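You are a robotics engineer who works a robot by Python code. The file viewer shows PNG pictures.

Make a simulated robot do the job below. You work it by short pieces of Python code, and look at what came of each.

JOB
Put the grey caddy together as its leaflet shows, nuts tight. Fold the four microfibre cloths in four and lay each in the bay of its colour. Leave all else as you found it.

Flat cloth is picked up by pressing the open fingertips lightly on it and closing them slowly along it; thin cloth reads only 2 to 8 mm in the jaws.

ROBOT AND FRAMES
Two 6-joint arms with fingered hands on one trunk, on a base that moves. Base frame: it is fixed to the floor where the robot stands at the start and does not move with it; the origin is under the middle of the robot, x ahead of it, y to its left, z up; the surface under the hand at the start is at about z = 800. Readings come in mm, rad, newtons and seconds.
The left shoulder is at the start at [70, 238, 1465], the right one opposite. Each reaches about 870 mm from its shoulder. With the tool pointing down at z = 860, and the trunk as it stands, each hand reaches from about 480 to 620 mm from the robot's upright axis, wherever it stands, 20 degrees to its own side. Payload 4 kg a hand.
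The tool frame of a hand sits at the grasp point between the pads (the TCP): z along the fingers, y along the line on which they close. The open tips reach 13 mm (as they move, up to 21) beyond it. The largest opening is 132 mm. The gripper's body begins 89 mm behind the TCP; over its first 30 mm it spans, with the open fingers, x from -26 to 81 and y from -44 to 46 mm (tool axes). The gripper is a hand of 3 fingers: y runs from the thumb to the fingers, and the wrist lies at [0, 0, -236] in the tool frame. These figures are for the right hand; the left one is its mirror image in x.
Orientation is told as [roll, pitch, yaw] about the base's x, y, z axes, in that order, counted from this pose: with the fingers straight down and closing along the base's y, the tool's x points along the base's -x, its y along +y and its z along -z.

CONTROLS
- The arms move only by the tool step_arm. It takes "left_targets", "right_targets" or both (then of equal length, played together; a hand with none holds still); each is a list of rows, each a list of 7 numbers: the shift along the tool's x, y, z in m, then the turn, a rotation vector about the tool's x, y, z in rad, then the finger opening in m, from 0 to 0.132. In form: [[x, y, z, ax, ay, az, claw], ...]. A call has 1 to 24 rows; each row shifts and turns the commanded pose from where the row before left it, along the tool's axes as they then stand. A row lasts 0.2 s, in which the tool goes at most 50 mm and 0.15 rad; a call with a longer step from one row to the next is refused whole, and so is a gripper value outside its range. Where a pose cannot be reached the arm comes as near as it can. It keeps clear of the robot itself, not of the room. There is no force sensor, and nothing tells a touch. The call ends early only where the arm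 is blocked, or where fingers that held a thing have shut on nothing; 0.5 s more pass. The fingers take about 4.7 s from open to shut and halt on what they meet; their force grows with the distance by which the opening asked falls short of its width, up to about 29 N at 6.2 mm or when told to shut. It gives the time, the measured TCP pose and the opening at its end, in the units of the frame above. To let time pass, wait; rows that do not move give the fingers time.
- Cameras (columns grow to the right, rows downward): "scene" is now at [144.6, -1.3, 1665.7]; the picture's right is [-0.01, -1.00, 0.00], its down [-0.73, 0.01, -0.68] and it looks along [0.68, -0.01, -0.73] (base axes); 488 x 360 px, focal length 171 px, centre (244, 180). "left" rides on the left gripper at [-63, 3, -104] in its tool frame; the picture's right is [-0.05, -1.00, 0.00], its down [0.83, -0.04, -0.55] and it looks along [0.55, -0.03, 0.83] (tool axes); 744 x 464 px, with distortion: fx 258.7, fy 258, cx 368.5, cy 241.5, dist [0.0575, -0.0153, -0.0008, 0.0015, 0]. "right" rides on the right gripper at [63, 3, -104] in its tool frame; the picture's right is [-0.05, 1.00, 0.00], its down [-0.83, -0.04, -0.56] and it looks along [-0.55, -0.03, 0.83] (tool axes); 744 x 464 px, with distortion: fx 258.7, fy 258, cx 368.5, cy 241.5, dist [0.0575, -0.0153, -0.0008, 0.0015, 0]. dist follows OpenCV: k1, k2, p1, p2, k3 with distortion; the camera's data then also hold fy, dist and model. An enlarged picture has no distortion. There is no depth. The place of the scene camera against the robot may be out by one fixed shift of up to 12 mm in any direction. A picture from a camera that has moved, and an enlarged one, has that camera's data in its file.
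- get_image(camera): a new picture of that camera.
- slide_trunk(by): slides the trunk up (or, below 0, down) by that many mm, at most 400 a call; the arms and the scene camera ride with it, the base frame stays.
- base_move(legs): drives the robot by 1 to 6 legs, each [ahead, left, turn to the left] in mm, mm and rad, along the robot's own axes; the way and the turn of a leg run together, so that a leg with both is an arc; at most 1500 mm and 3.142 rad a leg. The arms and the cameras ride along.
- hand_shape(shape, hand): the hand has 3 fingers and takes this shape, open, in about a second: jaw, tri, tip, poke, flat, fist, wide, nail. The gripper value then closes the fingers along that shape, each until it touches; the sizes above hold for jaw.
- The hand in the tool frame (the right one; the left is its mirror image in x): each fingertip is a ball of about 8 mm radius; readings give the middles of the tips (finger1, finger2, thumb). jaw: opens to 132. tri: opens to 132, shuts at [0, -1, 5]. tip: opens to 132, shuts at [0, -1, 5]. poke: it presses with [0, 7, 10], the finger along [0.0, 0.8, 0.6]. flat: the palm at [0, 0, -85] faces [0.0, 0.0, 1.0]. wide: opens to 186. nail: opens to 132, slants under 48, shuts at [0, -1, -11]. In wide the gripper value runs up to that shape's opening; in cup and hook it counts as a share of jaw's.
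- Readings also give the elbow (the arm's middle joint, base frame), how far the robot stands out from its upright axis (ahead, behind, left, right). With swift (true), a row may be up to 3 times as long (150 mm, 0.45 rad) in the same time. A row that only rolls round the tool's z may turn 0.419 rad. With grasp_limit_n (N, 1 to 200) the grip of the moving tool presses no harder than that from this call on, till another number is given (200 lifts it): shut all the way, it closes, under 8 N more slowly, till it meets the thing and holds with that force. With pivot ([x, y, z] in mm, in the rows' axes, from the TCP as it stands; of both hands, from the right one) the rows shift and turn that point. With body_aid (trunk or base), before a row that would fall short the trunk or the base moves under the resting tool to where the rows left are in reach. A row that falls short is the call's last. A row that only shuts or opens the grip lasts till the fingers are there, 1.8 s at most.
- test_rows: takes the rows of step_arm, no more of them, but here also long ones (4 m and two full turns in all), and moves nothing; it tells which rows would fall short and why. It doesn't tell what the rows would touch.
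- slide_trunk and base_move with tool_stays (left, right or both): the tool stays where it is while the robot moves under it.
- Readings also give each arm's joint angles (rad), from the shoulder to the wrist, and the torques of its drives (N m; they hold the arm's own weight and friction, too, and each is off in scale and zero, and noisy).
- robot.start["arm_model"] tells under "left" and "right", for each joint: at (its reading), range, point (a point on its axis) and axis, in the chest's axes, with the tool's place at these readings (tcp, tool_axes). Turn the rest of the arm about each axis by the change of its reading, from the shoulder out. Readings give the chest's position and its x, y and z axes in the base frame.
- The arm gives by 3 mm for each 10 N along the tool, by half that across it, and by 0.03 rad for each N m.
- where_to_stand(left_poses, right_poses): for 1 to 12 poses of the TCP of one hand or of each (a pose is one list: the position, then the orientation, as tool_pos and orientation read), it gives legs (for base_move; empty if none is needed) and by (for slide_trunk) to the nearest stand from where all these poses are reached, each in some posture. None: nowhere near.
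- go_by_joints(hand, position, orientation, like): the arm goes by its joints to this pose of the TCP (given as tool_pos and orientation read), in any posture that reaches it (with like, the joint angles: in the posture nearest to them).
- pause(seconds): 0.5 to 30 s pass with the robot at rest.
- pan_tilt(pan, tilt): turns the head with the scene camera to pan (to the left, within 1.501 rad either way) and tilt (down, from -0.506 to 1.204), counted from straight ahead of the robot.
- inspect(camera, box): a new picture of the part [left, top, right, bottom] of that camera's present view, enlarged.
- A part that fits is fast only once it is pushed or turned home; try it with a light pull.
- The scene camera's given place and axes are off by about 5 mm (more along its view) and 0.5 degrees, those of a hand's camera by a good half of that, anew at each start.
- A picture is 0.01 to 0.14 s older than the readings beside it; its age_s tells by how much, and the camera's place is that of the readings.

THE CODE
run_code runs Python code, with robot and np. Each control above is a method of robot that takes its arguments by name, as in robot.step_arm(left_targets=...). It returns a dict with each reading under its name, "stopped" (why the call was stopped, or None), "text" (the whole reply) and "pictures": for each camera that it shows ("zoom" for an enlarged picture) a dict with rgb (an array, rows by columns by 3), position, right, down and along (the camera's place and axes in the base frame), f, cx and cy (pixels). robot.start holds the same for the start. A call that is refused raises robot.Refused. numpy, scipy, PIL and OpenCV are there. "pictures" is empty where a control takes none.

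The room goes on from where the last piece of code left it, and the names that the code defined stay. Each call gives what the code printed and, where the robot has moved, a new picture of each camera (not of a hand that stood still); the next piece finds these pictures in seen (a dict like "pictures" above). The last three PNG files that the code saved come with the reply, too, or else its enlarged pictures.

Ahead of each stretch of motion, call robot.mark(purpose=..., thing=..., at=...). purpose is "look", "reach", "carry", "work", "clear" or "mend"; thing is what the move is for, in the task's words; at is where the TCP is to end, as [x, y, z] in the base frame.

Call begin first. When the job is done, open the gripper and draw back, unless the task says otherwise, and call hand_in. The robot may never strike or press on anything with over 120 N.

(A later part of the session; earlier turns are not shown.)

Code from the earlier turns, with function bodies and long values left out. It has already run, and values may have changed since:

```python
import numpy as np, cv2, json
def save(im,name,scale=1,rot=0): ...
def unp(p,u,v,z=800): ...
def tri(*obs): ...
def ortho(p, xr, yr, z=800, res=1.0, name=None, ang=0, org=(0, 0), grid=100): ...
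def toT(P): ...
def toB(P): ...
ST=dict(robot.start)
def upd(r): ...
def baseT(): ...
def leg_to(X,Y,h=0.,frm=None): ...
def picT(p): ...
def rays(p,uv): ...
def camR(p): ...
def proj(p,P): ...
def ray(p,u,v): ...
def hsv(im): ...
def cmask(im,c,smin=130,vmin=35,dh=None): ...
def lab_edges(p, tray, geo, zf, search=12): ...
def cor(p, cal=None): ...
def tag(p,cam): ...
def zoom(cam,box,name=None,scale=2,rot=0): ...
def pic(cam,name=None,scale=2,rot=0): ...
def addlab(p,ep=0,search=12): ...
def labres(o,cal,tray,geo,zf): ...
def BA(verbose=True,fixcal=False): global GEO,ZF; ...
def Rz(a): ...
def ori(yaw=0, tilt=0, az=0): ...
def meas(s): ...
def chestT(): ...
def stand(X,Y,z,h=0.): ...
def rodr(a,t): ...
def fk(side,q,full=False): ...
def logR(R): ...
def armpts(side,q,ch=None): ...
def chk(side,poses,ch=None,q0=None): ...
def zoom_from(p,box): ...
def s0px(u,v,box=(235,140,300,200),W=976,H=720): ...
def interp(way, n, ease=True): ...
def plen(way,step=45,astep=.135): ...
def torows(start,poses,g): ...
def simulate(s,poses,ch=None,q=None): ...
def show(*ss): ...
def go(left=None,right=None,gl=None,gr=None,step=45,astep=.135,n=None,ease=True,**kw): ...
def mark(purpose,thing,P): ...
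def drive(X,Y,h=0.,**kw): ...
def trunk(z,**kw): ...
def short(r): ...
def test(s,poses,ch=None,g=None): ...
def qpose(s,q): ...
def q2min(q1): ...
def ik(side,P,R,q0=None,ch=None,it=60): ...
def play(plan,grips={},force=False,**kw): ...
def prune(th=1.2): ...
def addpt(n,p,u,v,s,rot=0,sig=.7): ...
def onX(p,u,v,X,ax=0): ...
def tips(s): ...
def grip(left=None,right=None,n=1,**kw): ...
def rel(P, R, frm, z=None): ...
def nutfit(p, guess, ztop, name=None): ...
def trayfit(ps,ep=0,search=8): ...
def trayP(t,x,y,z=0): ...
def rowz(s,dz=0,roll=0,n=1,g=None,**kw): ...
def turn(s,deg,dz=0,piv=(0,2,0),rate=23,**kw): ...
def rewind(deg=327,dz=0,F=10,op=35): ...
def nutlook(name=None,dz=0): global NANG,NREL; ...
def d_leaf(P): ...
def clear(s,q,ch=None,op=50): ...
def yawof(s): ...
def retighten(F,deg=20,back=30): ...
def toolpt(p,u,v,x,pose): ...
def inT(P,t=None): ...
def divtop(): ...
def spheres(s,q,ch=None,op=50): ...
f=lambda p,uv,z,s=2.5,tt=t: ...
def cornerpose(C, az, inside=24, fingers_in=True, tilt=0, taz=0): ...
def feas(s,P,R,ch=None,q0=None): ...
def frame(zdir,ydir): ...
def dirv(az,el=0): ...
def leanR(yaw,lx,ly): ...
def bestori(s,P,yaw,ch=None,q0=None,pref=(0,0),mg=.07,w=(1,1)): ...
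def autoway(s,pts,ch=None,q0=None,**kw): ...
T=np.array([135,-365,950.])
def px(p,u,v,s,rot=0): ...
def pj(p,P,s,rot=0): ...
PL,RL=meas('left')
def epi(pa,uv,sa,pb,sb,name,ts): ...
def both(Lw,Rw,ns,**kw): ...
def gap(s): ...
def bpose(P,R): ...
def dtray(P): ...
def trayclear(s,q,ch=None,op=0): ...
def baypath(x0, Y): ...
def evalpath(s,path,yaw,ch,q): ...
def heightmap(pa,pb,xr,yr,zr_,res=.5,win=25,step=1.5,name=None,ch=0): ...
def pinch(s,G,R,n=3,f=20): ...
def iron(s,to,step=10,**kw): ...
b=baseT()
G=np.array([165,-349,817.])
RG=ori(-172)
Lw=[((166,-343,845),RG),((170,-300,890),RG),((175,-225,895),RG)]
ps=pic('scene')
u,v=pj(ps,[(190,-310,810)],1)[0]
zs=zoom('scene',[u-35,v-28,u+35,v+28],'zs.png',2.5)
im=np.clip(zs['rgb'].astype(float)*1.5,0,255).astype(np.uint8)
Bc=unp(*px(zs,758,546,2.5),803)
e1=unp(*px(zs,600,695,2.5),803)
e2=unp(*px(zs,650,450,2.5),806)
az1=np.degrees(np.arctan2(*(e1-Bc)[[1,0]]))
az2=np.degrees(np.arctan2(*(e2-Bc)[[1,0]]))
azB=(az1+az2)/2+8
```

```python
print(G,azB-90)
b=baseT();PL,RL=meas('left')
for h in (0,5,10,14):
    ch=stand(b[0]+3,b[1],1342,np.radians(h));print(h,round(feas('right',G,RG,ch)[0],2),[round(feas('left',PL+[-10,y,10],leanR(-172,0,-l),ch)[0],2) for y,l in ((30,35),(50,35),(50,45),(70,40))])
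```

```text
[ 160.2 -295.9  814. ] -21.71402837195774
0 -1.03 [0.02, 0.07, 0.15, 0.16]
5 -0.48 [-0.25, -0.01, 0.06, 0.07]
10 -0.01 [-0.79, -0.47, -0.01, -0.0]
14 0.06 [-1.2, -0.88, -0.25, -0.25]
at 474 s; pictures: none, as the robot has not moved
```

```python
res=[];qL=ST['left_joint angles'];qR=[.5,-.1,0,1,0,-1.6,-1]
PL2=PL+[0,25,10]
for X in (-440,-420,-400):
  for Y,h in ((-226,0),(-226,3),(-226,6),(-226,9),(-180,0),(-280,10)):
    for z in (1300,1340):
        ch=stand(X+3,Y,z,np.radians(h));RGl=leanR(azB-90,-1,3)
        m1=feas('right',G,RGl,ch,qR)[0]
        m2,l=max((feas('left',PL2,leanR(-172,lx,-l),ch,qL)[0],(lx,l)) for l in (30,40,50) for lx in (5,15))
        res.append((round(min(m1,m2),2),X,Y,h,z,round(m1,2),round(m2,2),l))
for x in sorted(res,reverse=True)[:8]: print(x)
```

```text
(0.11, -440, -226, 9, 1340, 0.12, 0.11, (5, 50))
(0.09, -440, -180, 0, 1340, 0.09, 0.12, (5, 50))
(0.09, -440, -226, 6, 1340, 0.09, 0.13, (5, 50))
(0.07, -440, -226, 9, 1300, 0.11, 0.07, (5, 50))
(0.07, -440, -226, 6, 1300, 0.07, 0.11, (5, 50))
(0.06, -420, -226, 9, 1340, 0.08, 0.06, (5, 50))
(0.06, -440, -180, 0, 1300, 0.06, 0.1, (5, 50))
(0.06, -440, -226, 3, 1340, 0.06, 0.16, (5, 50))
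at 474 s; pictures: none, as the robot has not moved
```

```python
mark('reach','red cloth',G)
go(left=[(PL+[0,20,5],leanR(-172,5,-45))])
drive(-438,-226,np.radians(6),tool_stays='left')
RG=leanR(azB-90,-1,3)
Rw=[(G+[-10,-25,75],leanR(azB-90,0,8)),(G+[0,0,36],RG)]
go(right=Rw,gr=42)
show();print(gap('left'))
pr=pic('right');_=ortho(pr,(90,230),(-380,-240),804,.2,'o.png',grid=20);print(tips('right').round())
```

```text
base [-442.584, -223.097, 0.113]
left [ 173.8 -197.4  897.9] rpy [  45.2   -1.2 -171.9] grip 0.0 q [0.73, -0.2, 0.73, 0.65, -1.39, -1.51]
right [ 160.5 -294.9  850.4] rpy [  2.4   2.2 -21.6] grip 41.8 q [0.61, -0.17, 1.02, -0.08, -1.64, -0.99]
[18.6 18.3 13.8]
[[ 160. -264.  847.]
 [ 182. -272.  845.]
 [ 150. -322.  845.]]
at 484 s; pictures: scene, right, left, o.png
```

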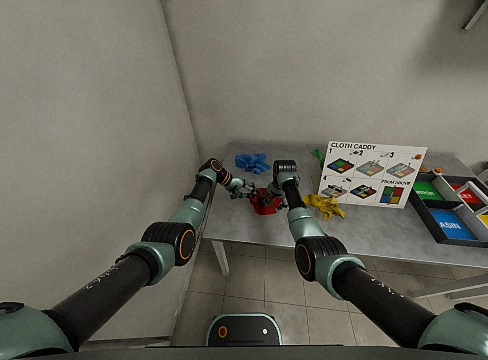

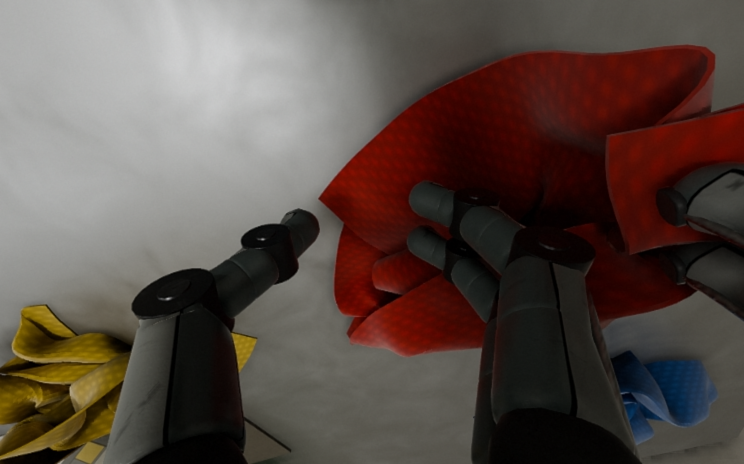

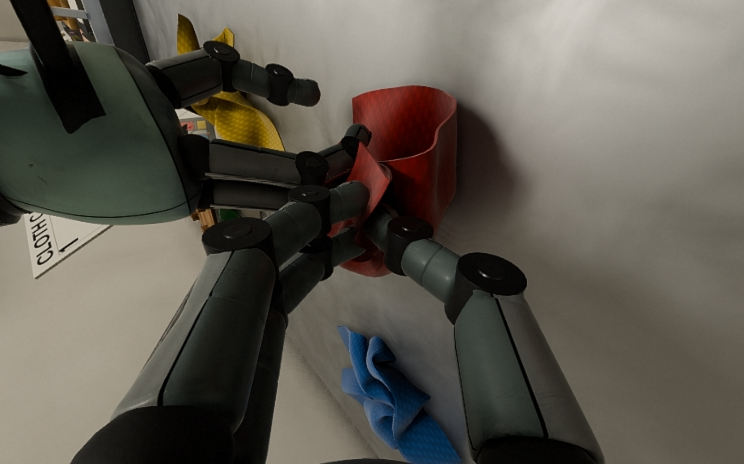

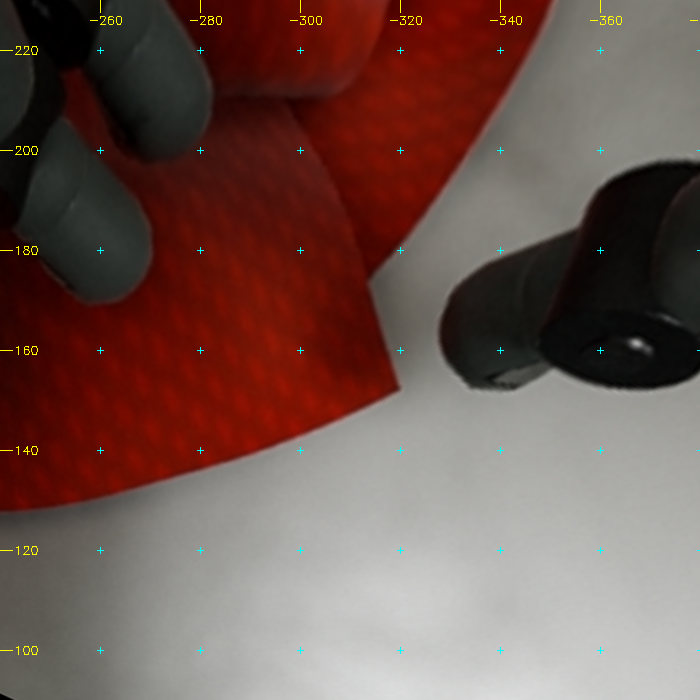

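```python
G=np.array([161,-284,814.]);RG=leanR(-14,0,3)
print(feas('right',G,RG,None,ST['right_joint angles'])[0])
mark('reach','red cloth',G)
go(right=[(G+[0,-2,22],RG)],gr=43,n=2)
pinch('right',G,RG,n=2);print(ST['right_fingertips'])
zr=zoom('right',[230,100,520,330],'zr.png',1.6)
```

```text
0.07176062322385149
right pressed to 816.2 gap [21.1 18.9 16. ]
[[12.0, 7.1, 4.8], [-11.8, 4.6, 3.6], [-0.1, -10.2, 3.9]]
at 489 s; pictures: scene, right, zr.png
```

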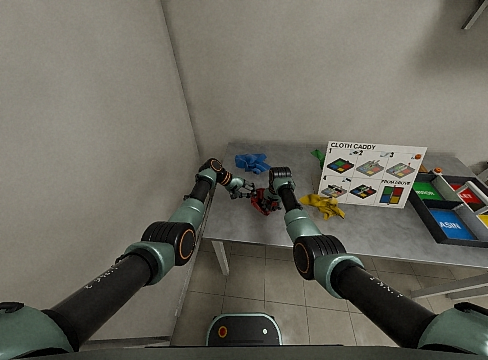

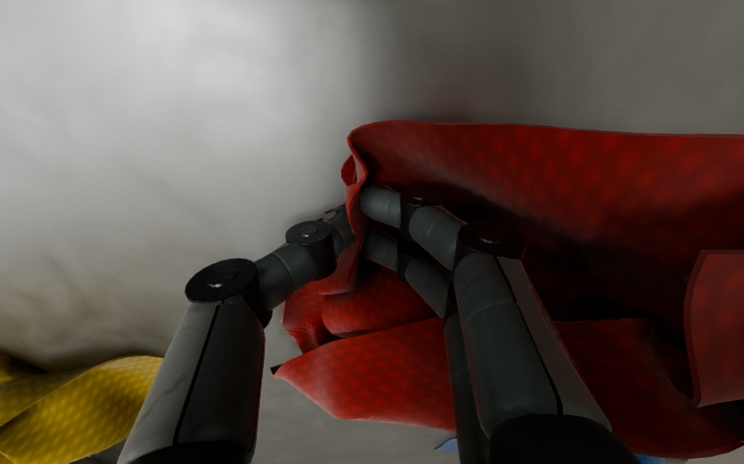

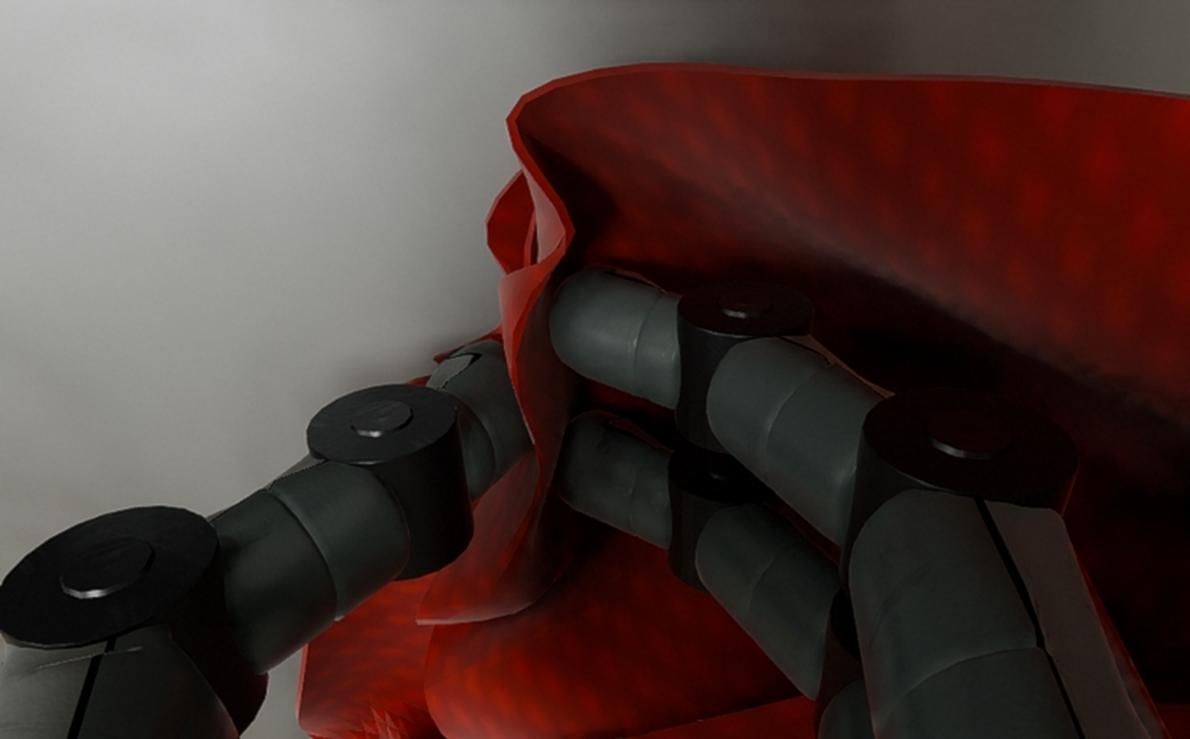

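```python
mark('work','red cloth',(120,-325,1075))
cy=-225
Lw=autoway('left',[((170,-185,925),-160,(5,-42)),((150,-145,1000),-125,(8,-42)),((120,-125,1075),-90,(10,-40))])
Rw=autoway('right',[((161,-292,860),-20,(0,6)),((150,-318,970),-55,(5,22)),((120,-322,1075),-90,(10,38))])
r=play(both(Lw,Rw,[3,5,6]))
show();print(gap('left'),gap('right'))
zs=zoom('scene',[195,150,335,250],'zs.png',2.5)
```

```text
l [ 170 -185  925] -160 (np.float64(5.0), np.float64(-42.0)); l [ 150 -145 1000] -125 (np.float64(8.0), np.float64(-42.0)); l [ 120 -125 1075] -90 (np.float64(10.0), np.float64(-45.0)); 
r [ 161 -292  860] -20 (np.float64(0.0), np.float64(6.0)); r [ 150 -318  970] -55 (np.float64(5.0), np.float64(22.0)); r [ 120 -322 1075] -90 (np.float64(10.0), np.float64(38.0)); 
left [ 119.5 -126.8 1075.6] rpy [ 12.6 -44.6 -95.1] grip 0.0 q [0.57, -0.1, 1.59, 0.76, -1.9, 0.29]
right [ 118.5 -321.1 1073.8] rpy [ 11.6  38.1 -86.2] grip 0.0 q [0.44, 0.24, 1.85, 0.92, -1.86, 0.53]
[19.  18.3 14.2] [18.9 19.1 14.6]
at 493 s; pictures: scene, right, left, zs.png
```

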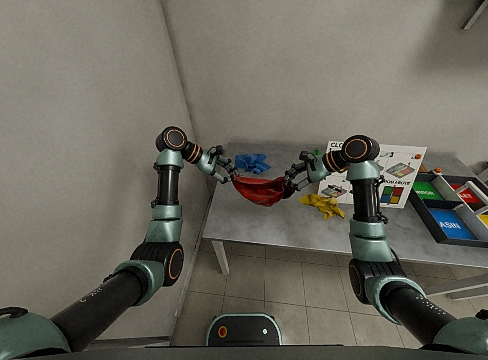

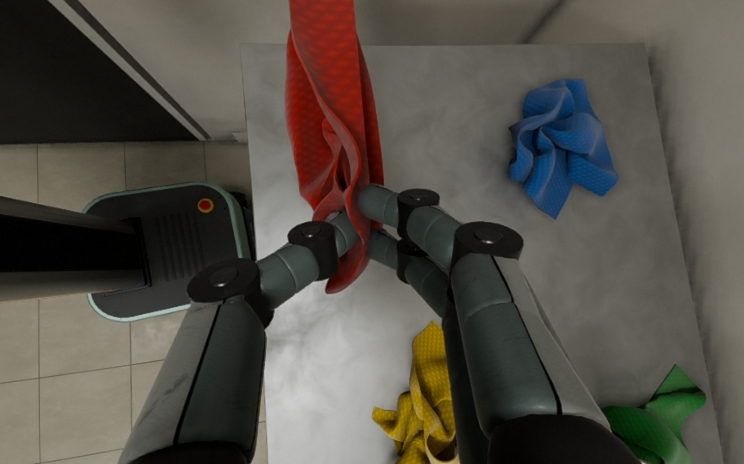

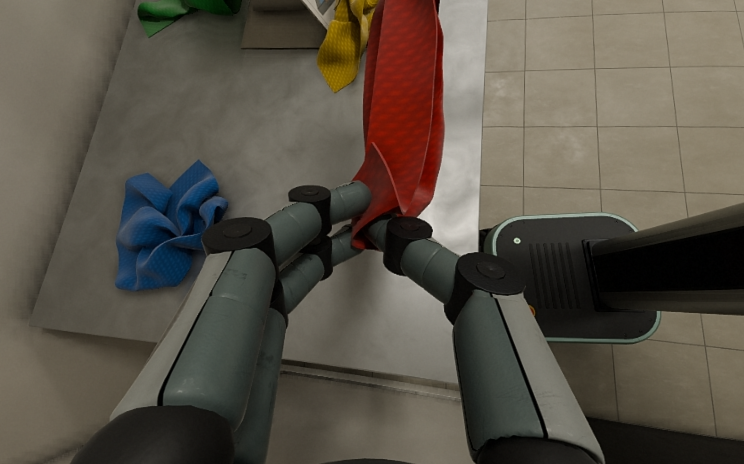

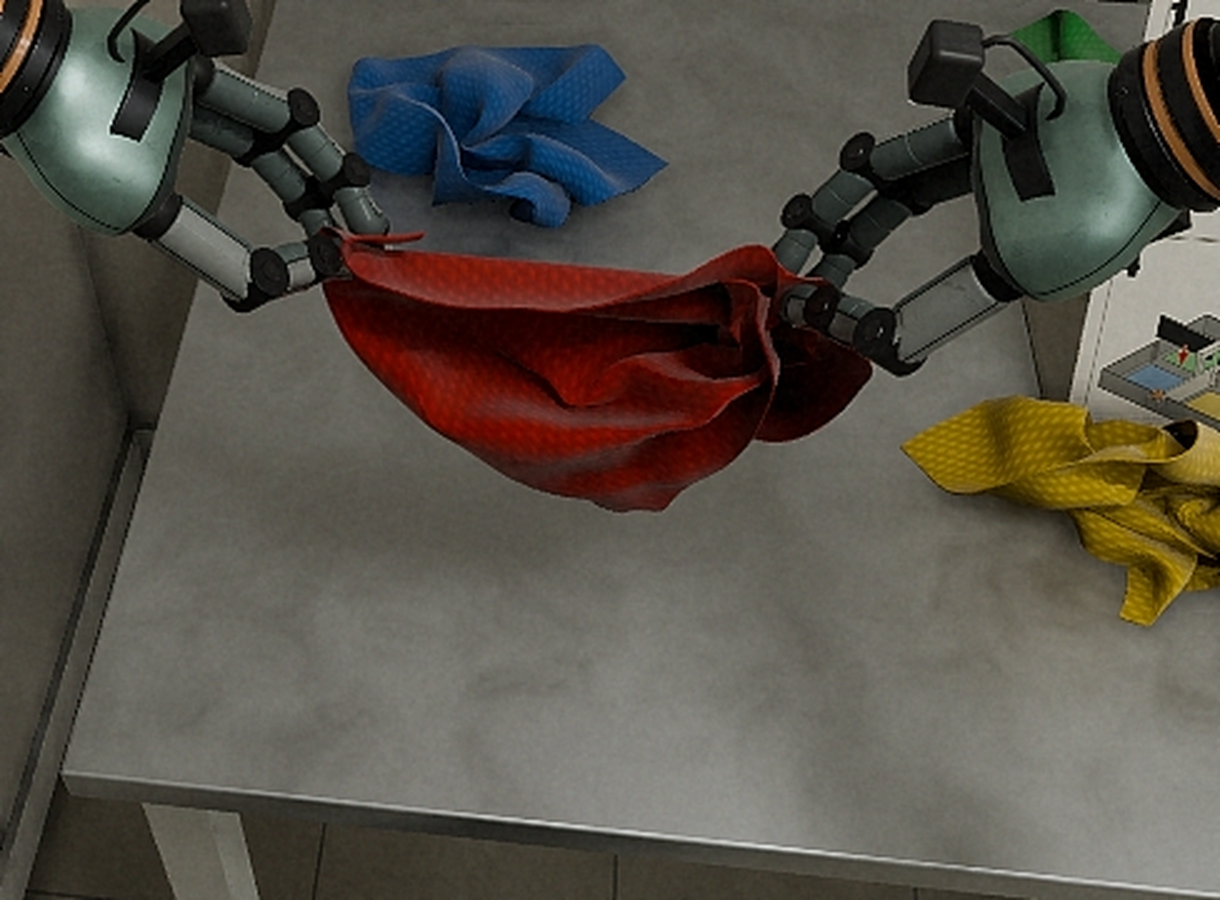

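```python
show()
ps=pic('scene','s.png'); pl=pic('left','l.png'); pr=pic('right','r.png')
```

```text
left [ 119.5 -126.8 1075.6] rpy [ 12.6 -44.6 -95.1] grip 0.0 q [0.57, -0.1, 1.59, 0.76, -1.9, 0.29]
right [ 118.5 -321.1 1073.8] rpy [ 11.6  38.1 -86.2] grip 0.0 q [0.44, 0.24, 1.85, 0.92, -1.86, 0.53]
at 493 s; pictures: s.png, l.png, r.png
```

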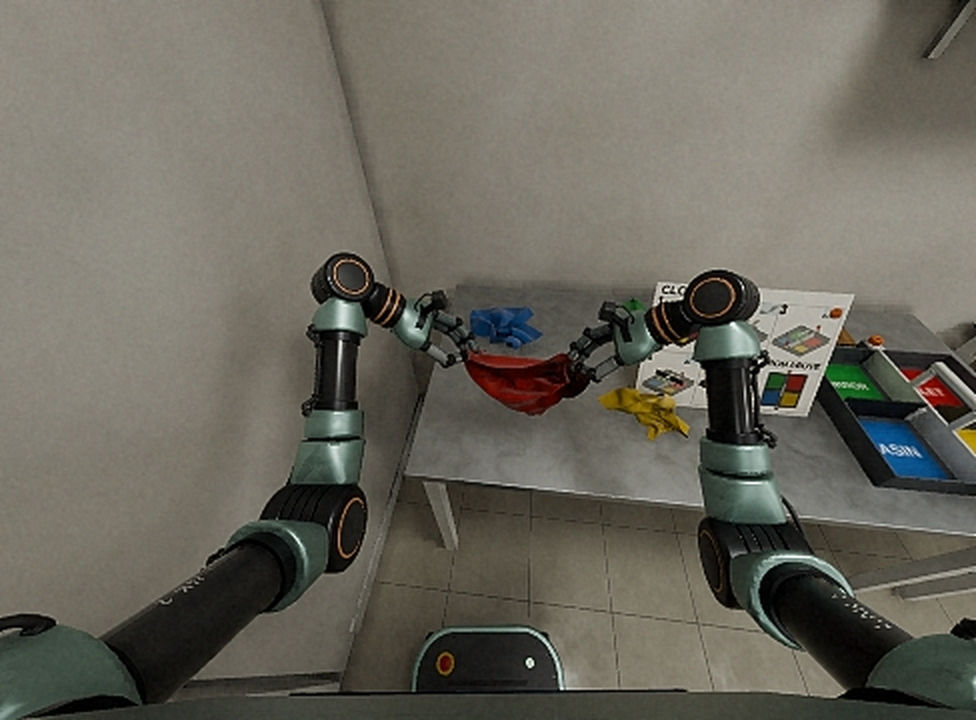

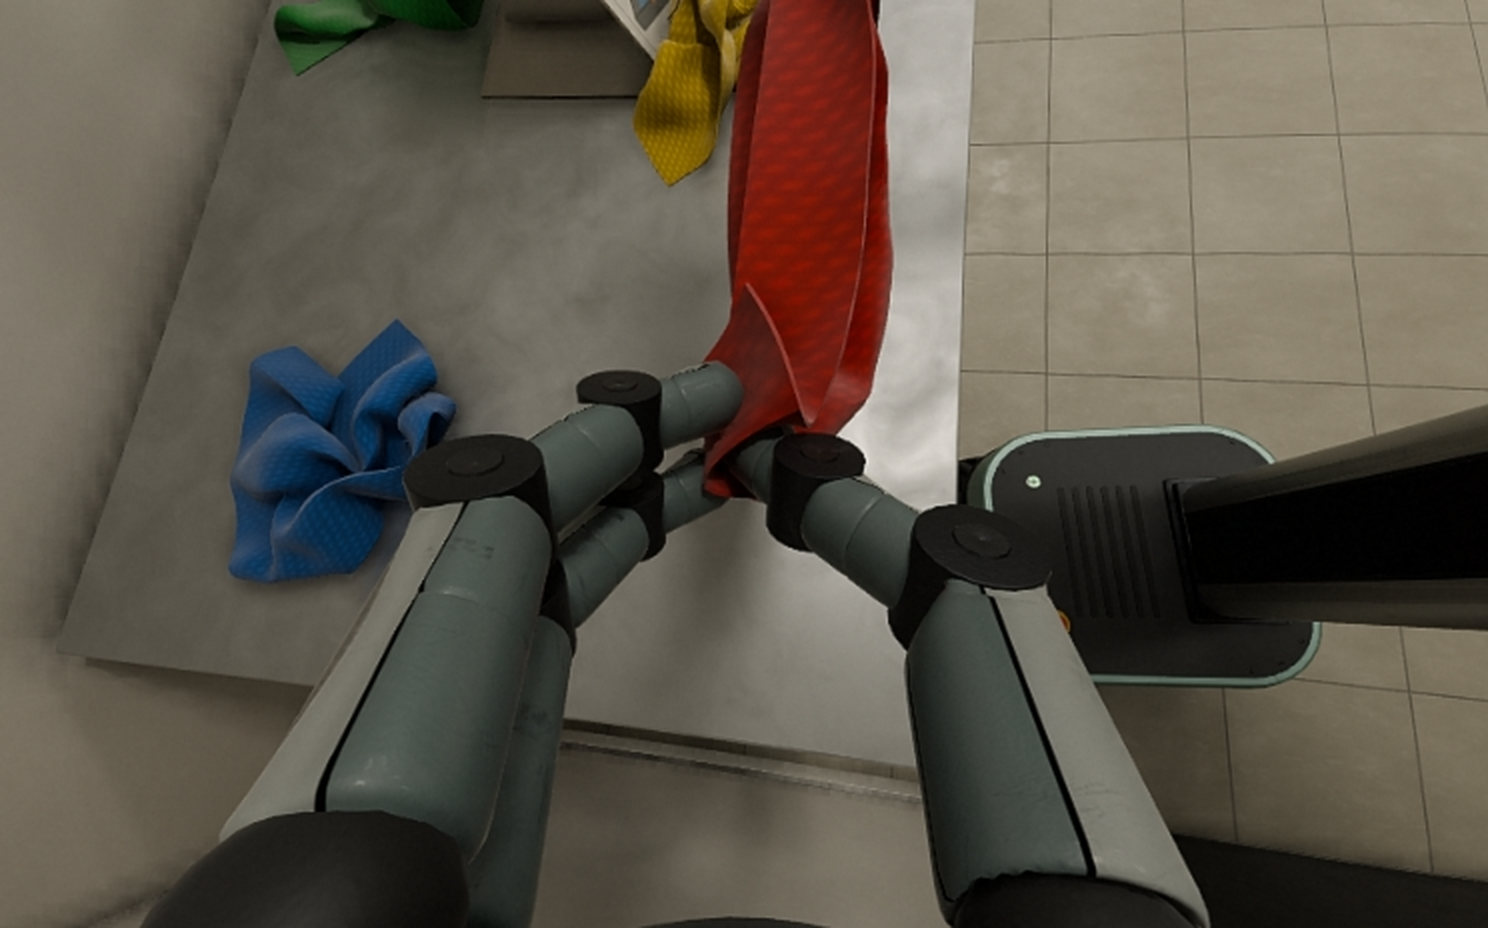

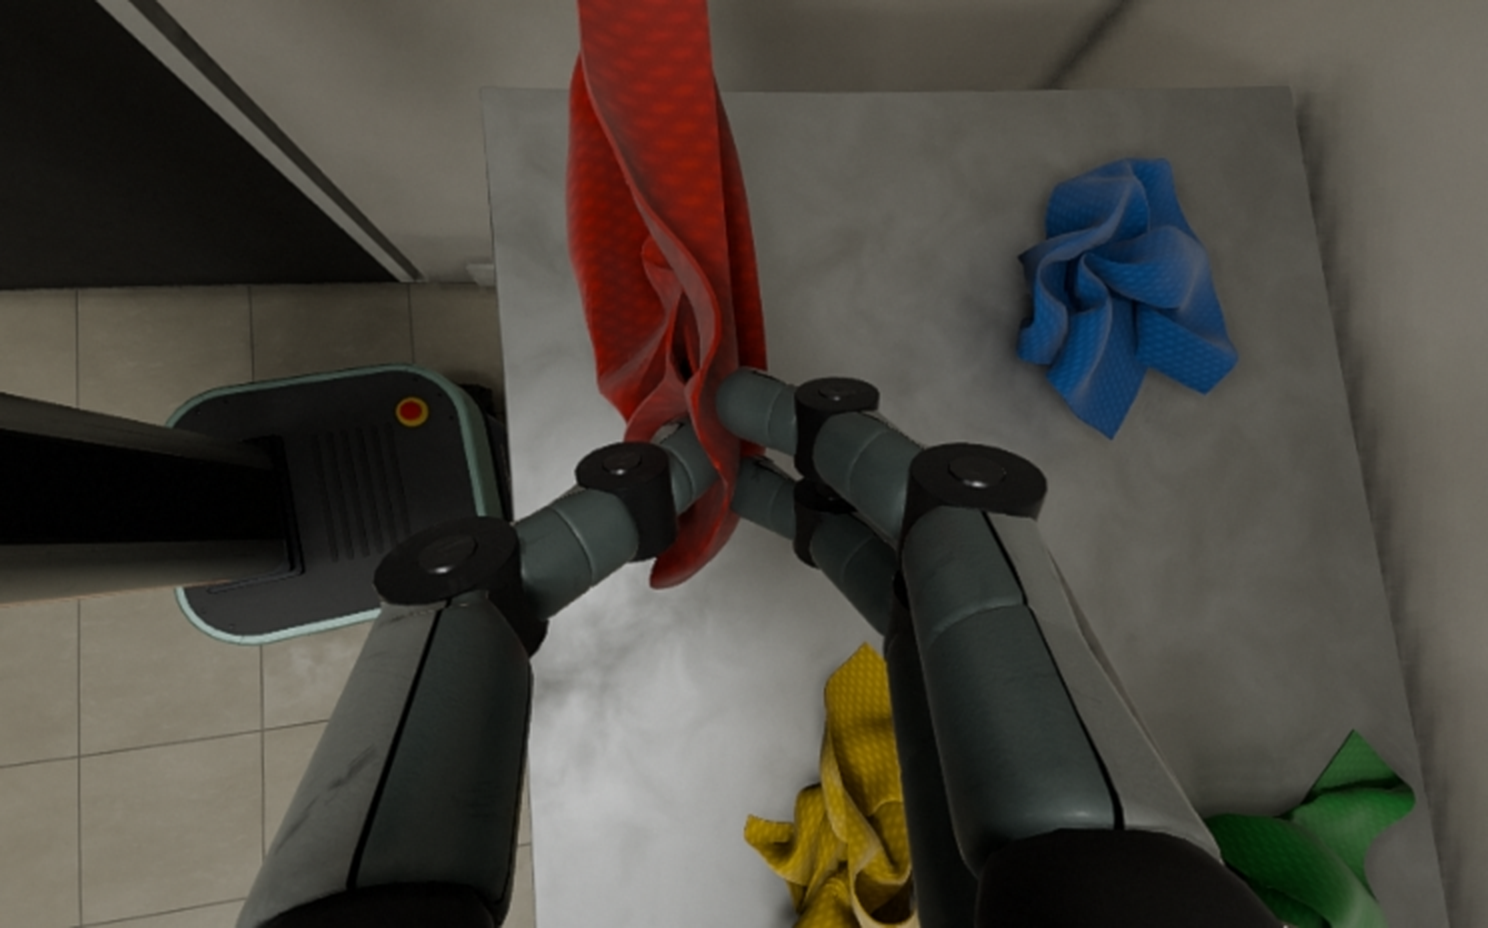

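```python
z1=zoom('scene',[215,155,315,225],'z1.png',scale=2)
z2=zoom('right',[240,0,440,310],'z2.png',scale=2)
```

```text
at 493 s; pictures: z1.png, z2.png
```

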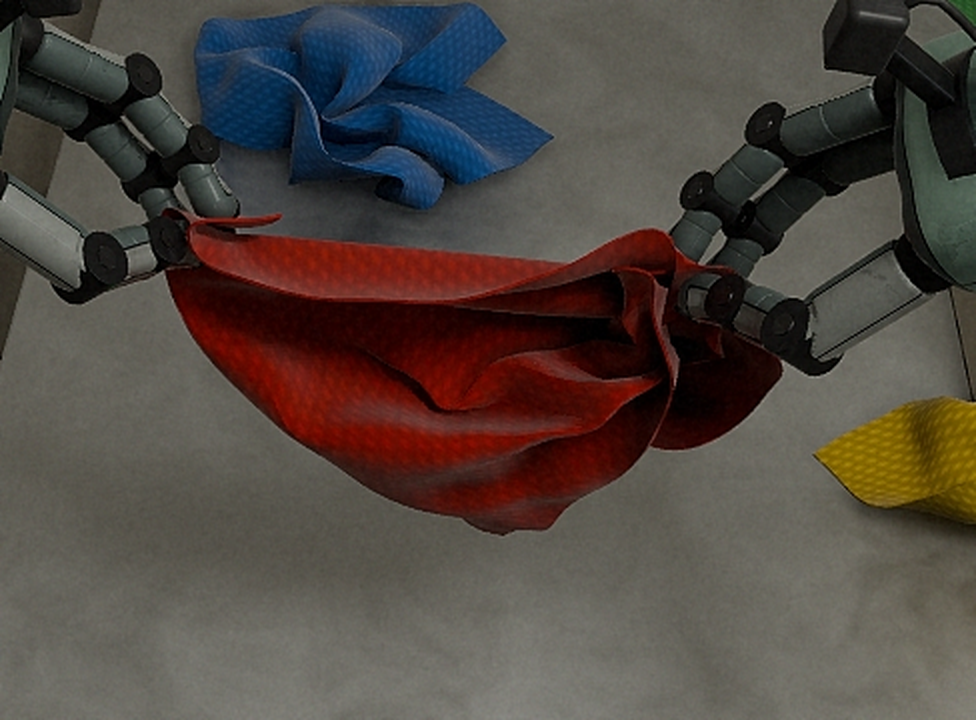

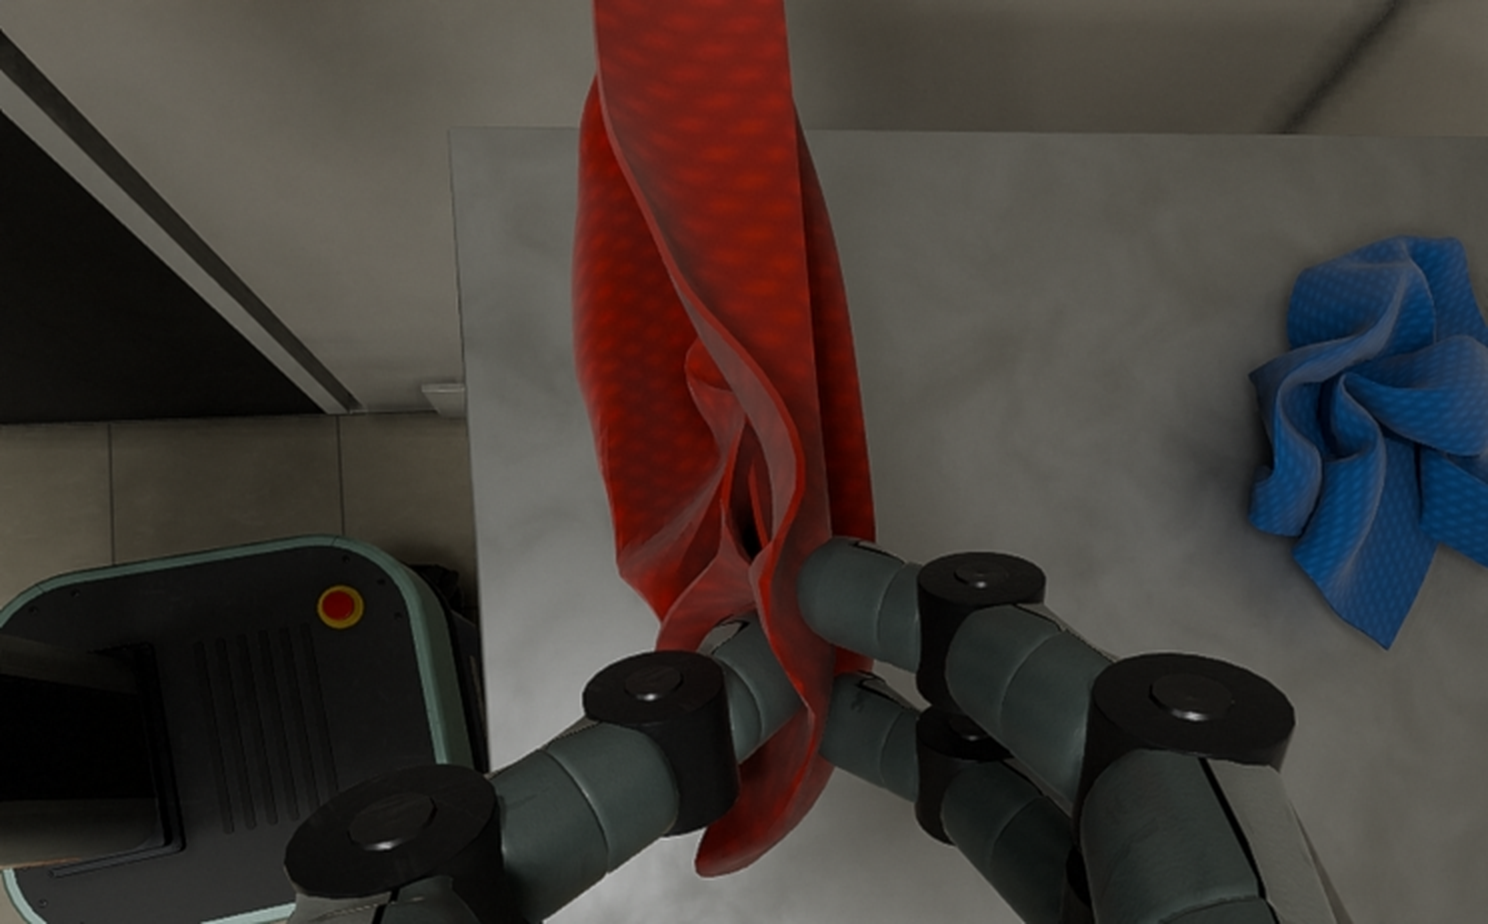

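```python
PL,RL=meas('left');PR,RR=meas('right')
for s,P,R in(('left',[170,-132,850],leanR(-90,10,-35)),('right',[170,-318,850],leanR(-90,10,30))):
    m,q=feas(s,P,R);print(s,m,clear(s,q))
```

```text
left 0.12345971742530978 leaflet 376 (finger) wall 475 (finger)
right 0.2731914291701709 leaflet 170 (finger) wall 475 (finger)
at 493 s; pictures: none, as the robot has not moved
```

```python
mark('mend','red cloth',[180,-318,848])
go(left=[([100,-130,950],leanR(-90,10,-42)),([180,-132,848],leanR(-90,10,-35))],right=[([100,-320,950],leanR(-90,10,35)),([180,-318,848],leanR(-90,10,30))])
show()
ps=pic('scene');print(pj(ps,[[180,-225,830]],1))
c=pj(ps,[[160,-240,830]],1)[0]
z1=zoom('scene',[c[0]-45,c[1]-33,c[0]+45,c[1]+33],'z1.png',scale=2)
z2=zoom('right',[220,30,460,310],'z2.png',scale=2)
pl=pic('left','l.png')
```

```text
left [ 180.7 -131.3  848.5] rpy [ 11.4 -35.3 -93.7] grip 0.0 q [0.7, -0.13, 0.7, 0.55, -1.29, -0.17]
right [ 180.7 -320.   848.1] rpy [ 11.3  29.8 -86.7] grip 0.0 q [0.44, 0.08, 1.17, 0.59, -1.4, 0.04]
[[257. 202.]]
at 495 s; pictures: scene, right, left, z1.png, z2.png, l.png
```

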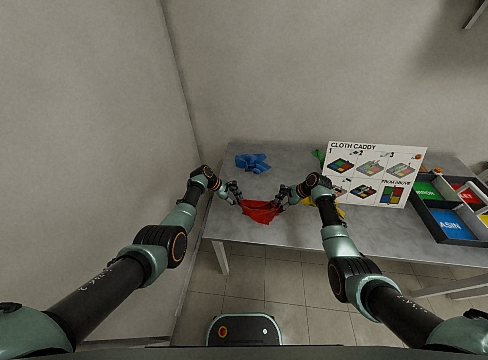

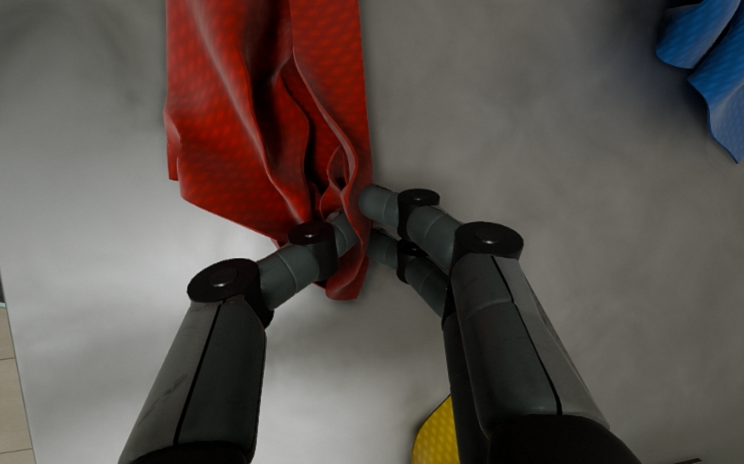

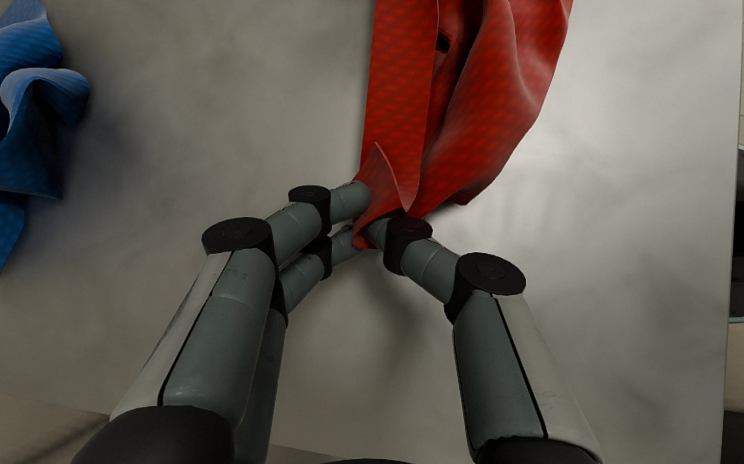

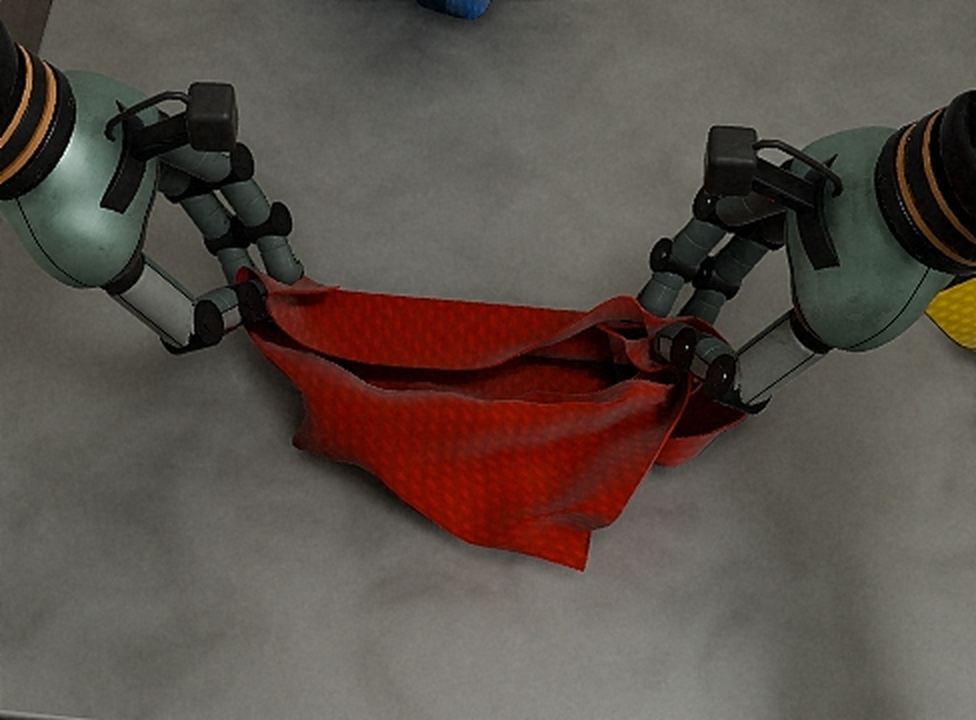

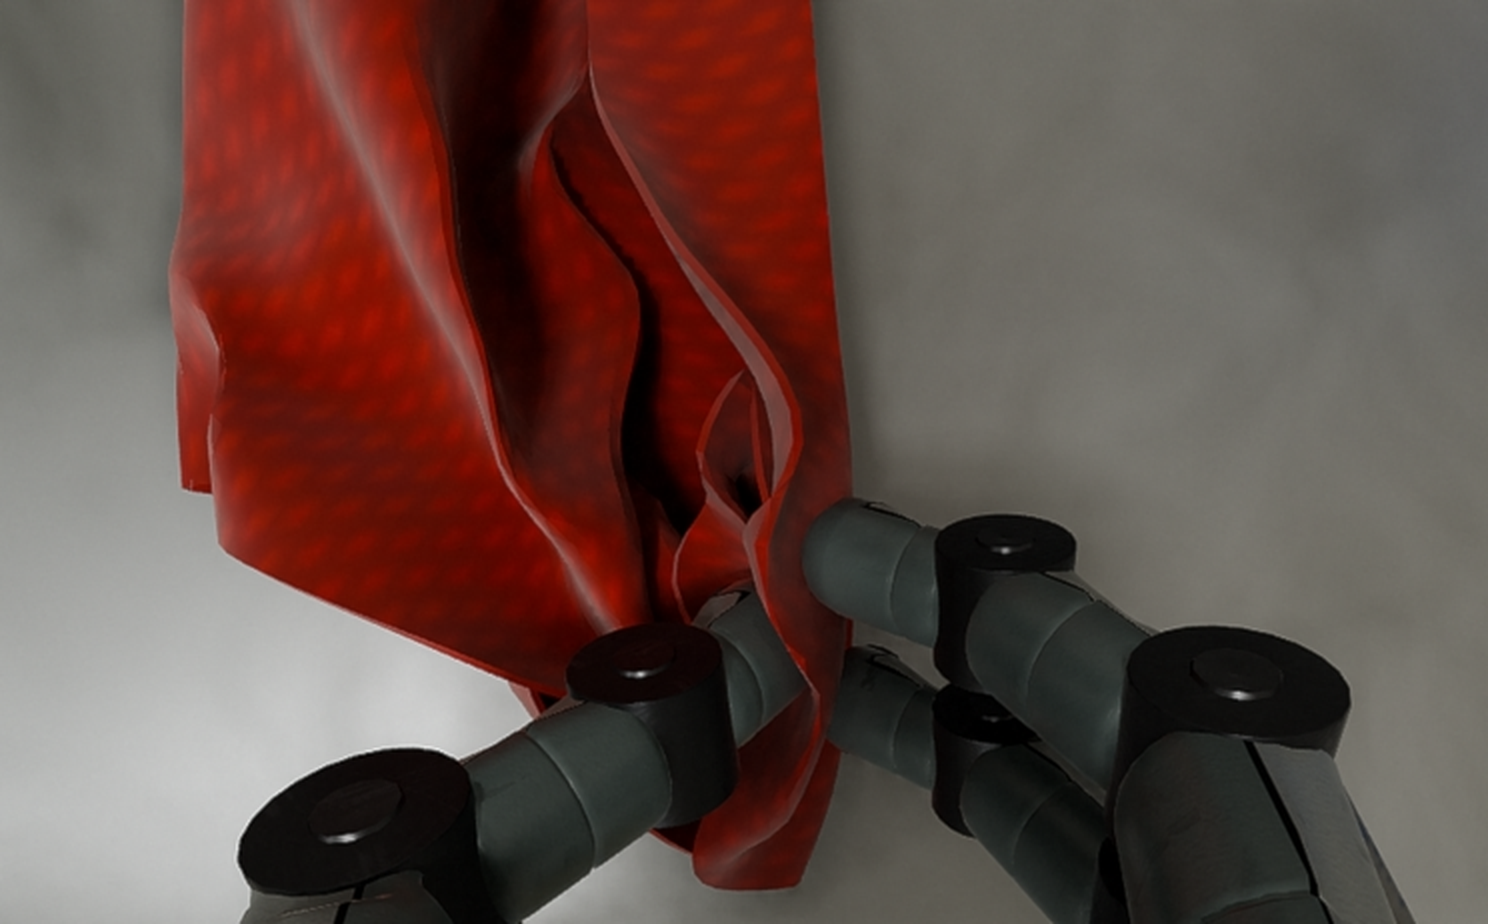

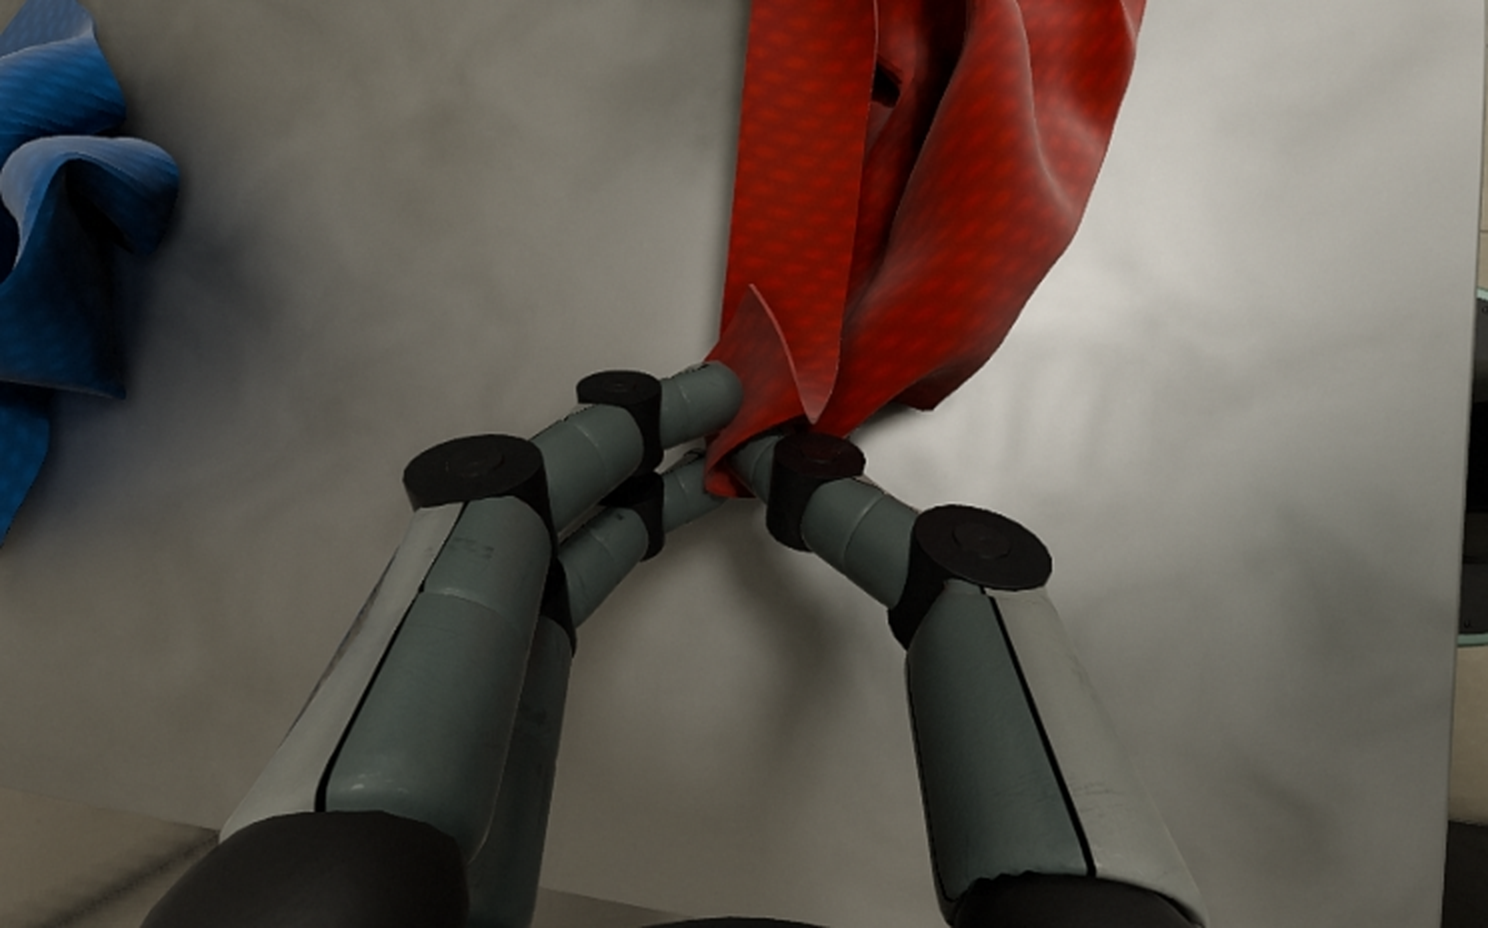

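```python
mark('mend','red cloth',[184,-316,832])
go(left=[([184,-134,840],leanR(-90,10,-35))],right=[([184,-316,832],leanR(-90,10,30))],n=2)
grip(right=26)
print(gap('right'))
z1=zoom('scene',[c[0]-45,c[1]-33,c[0]+45,c[1]+33],'z1.png',scale=2)
z2=zoom('right',[220,30,460,310],'z2.png',scale=2)
```

```text
[45.4 45.7 44. ]
at 499 s; pictures: scene, right, left, z1.png, z2.png
```

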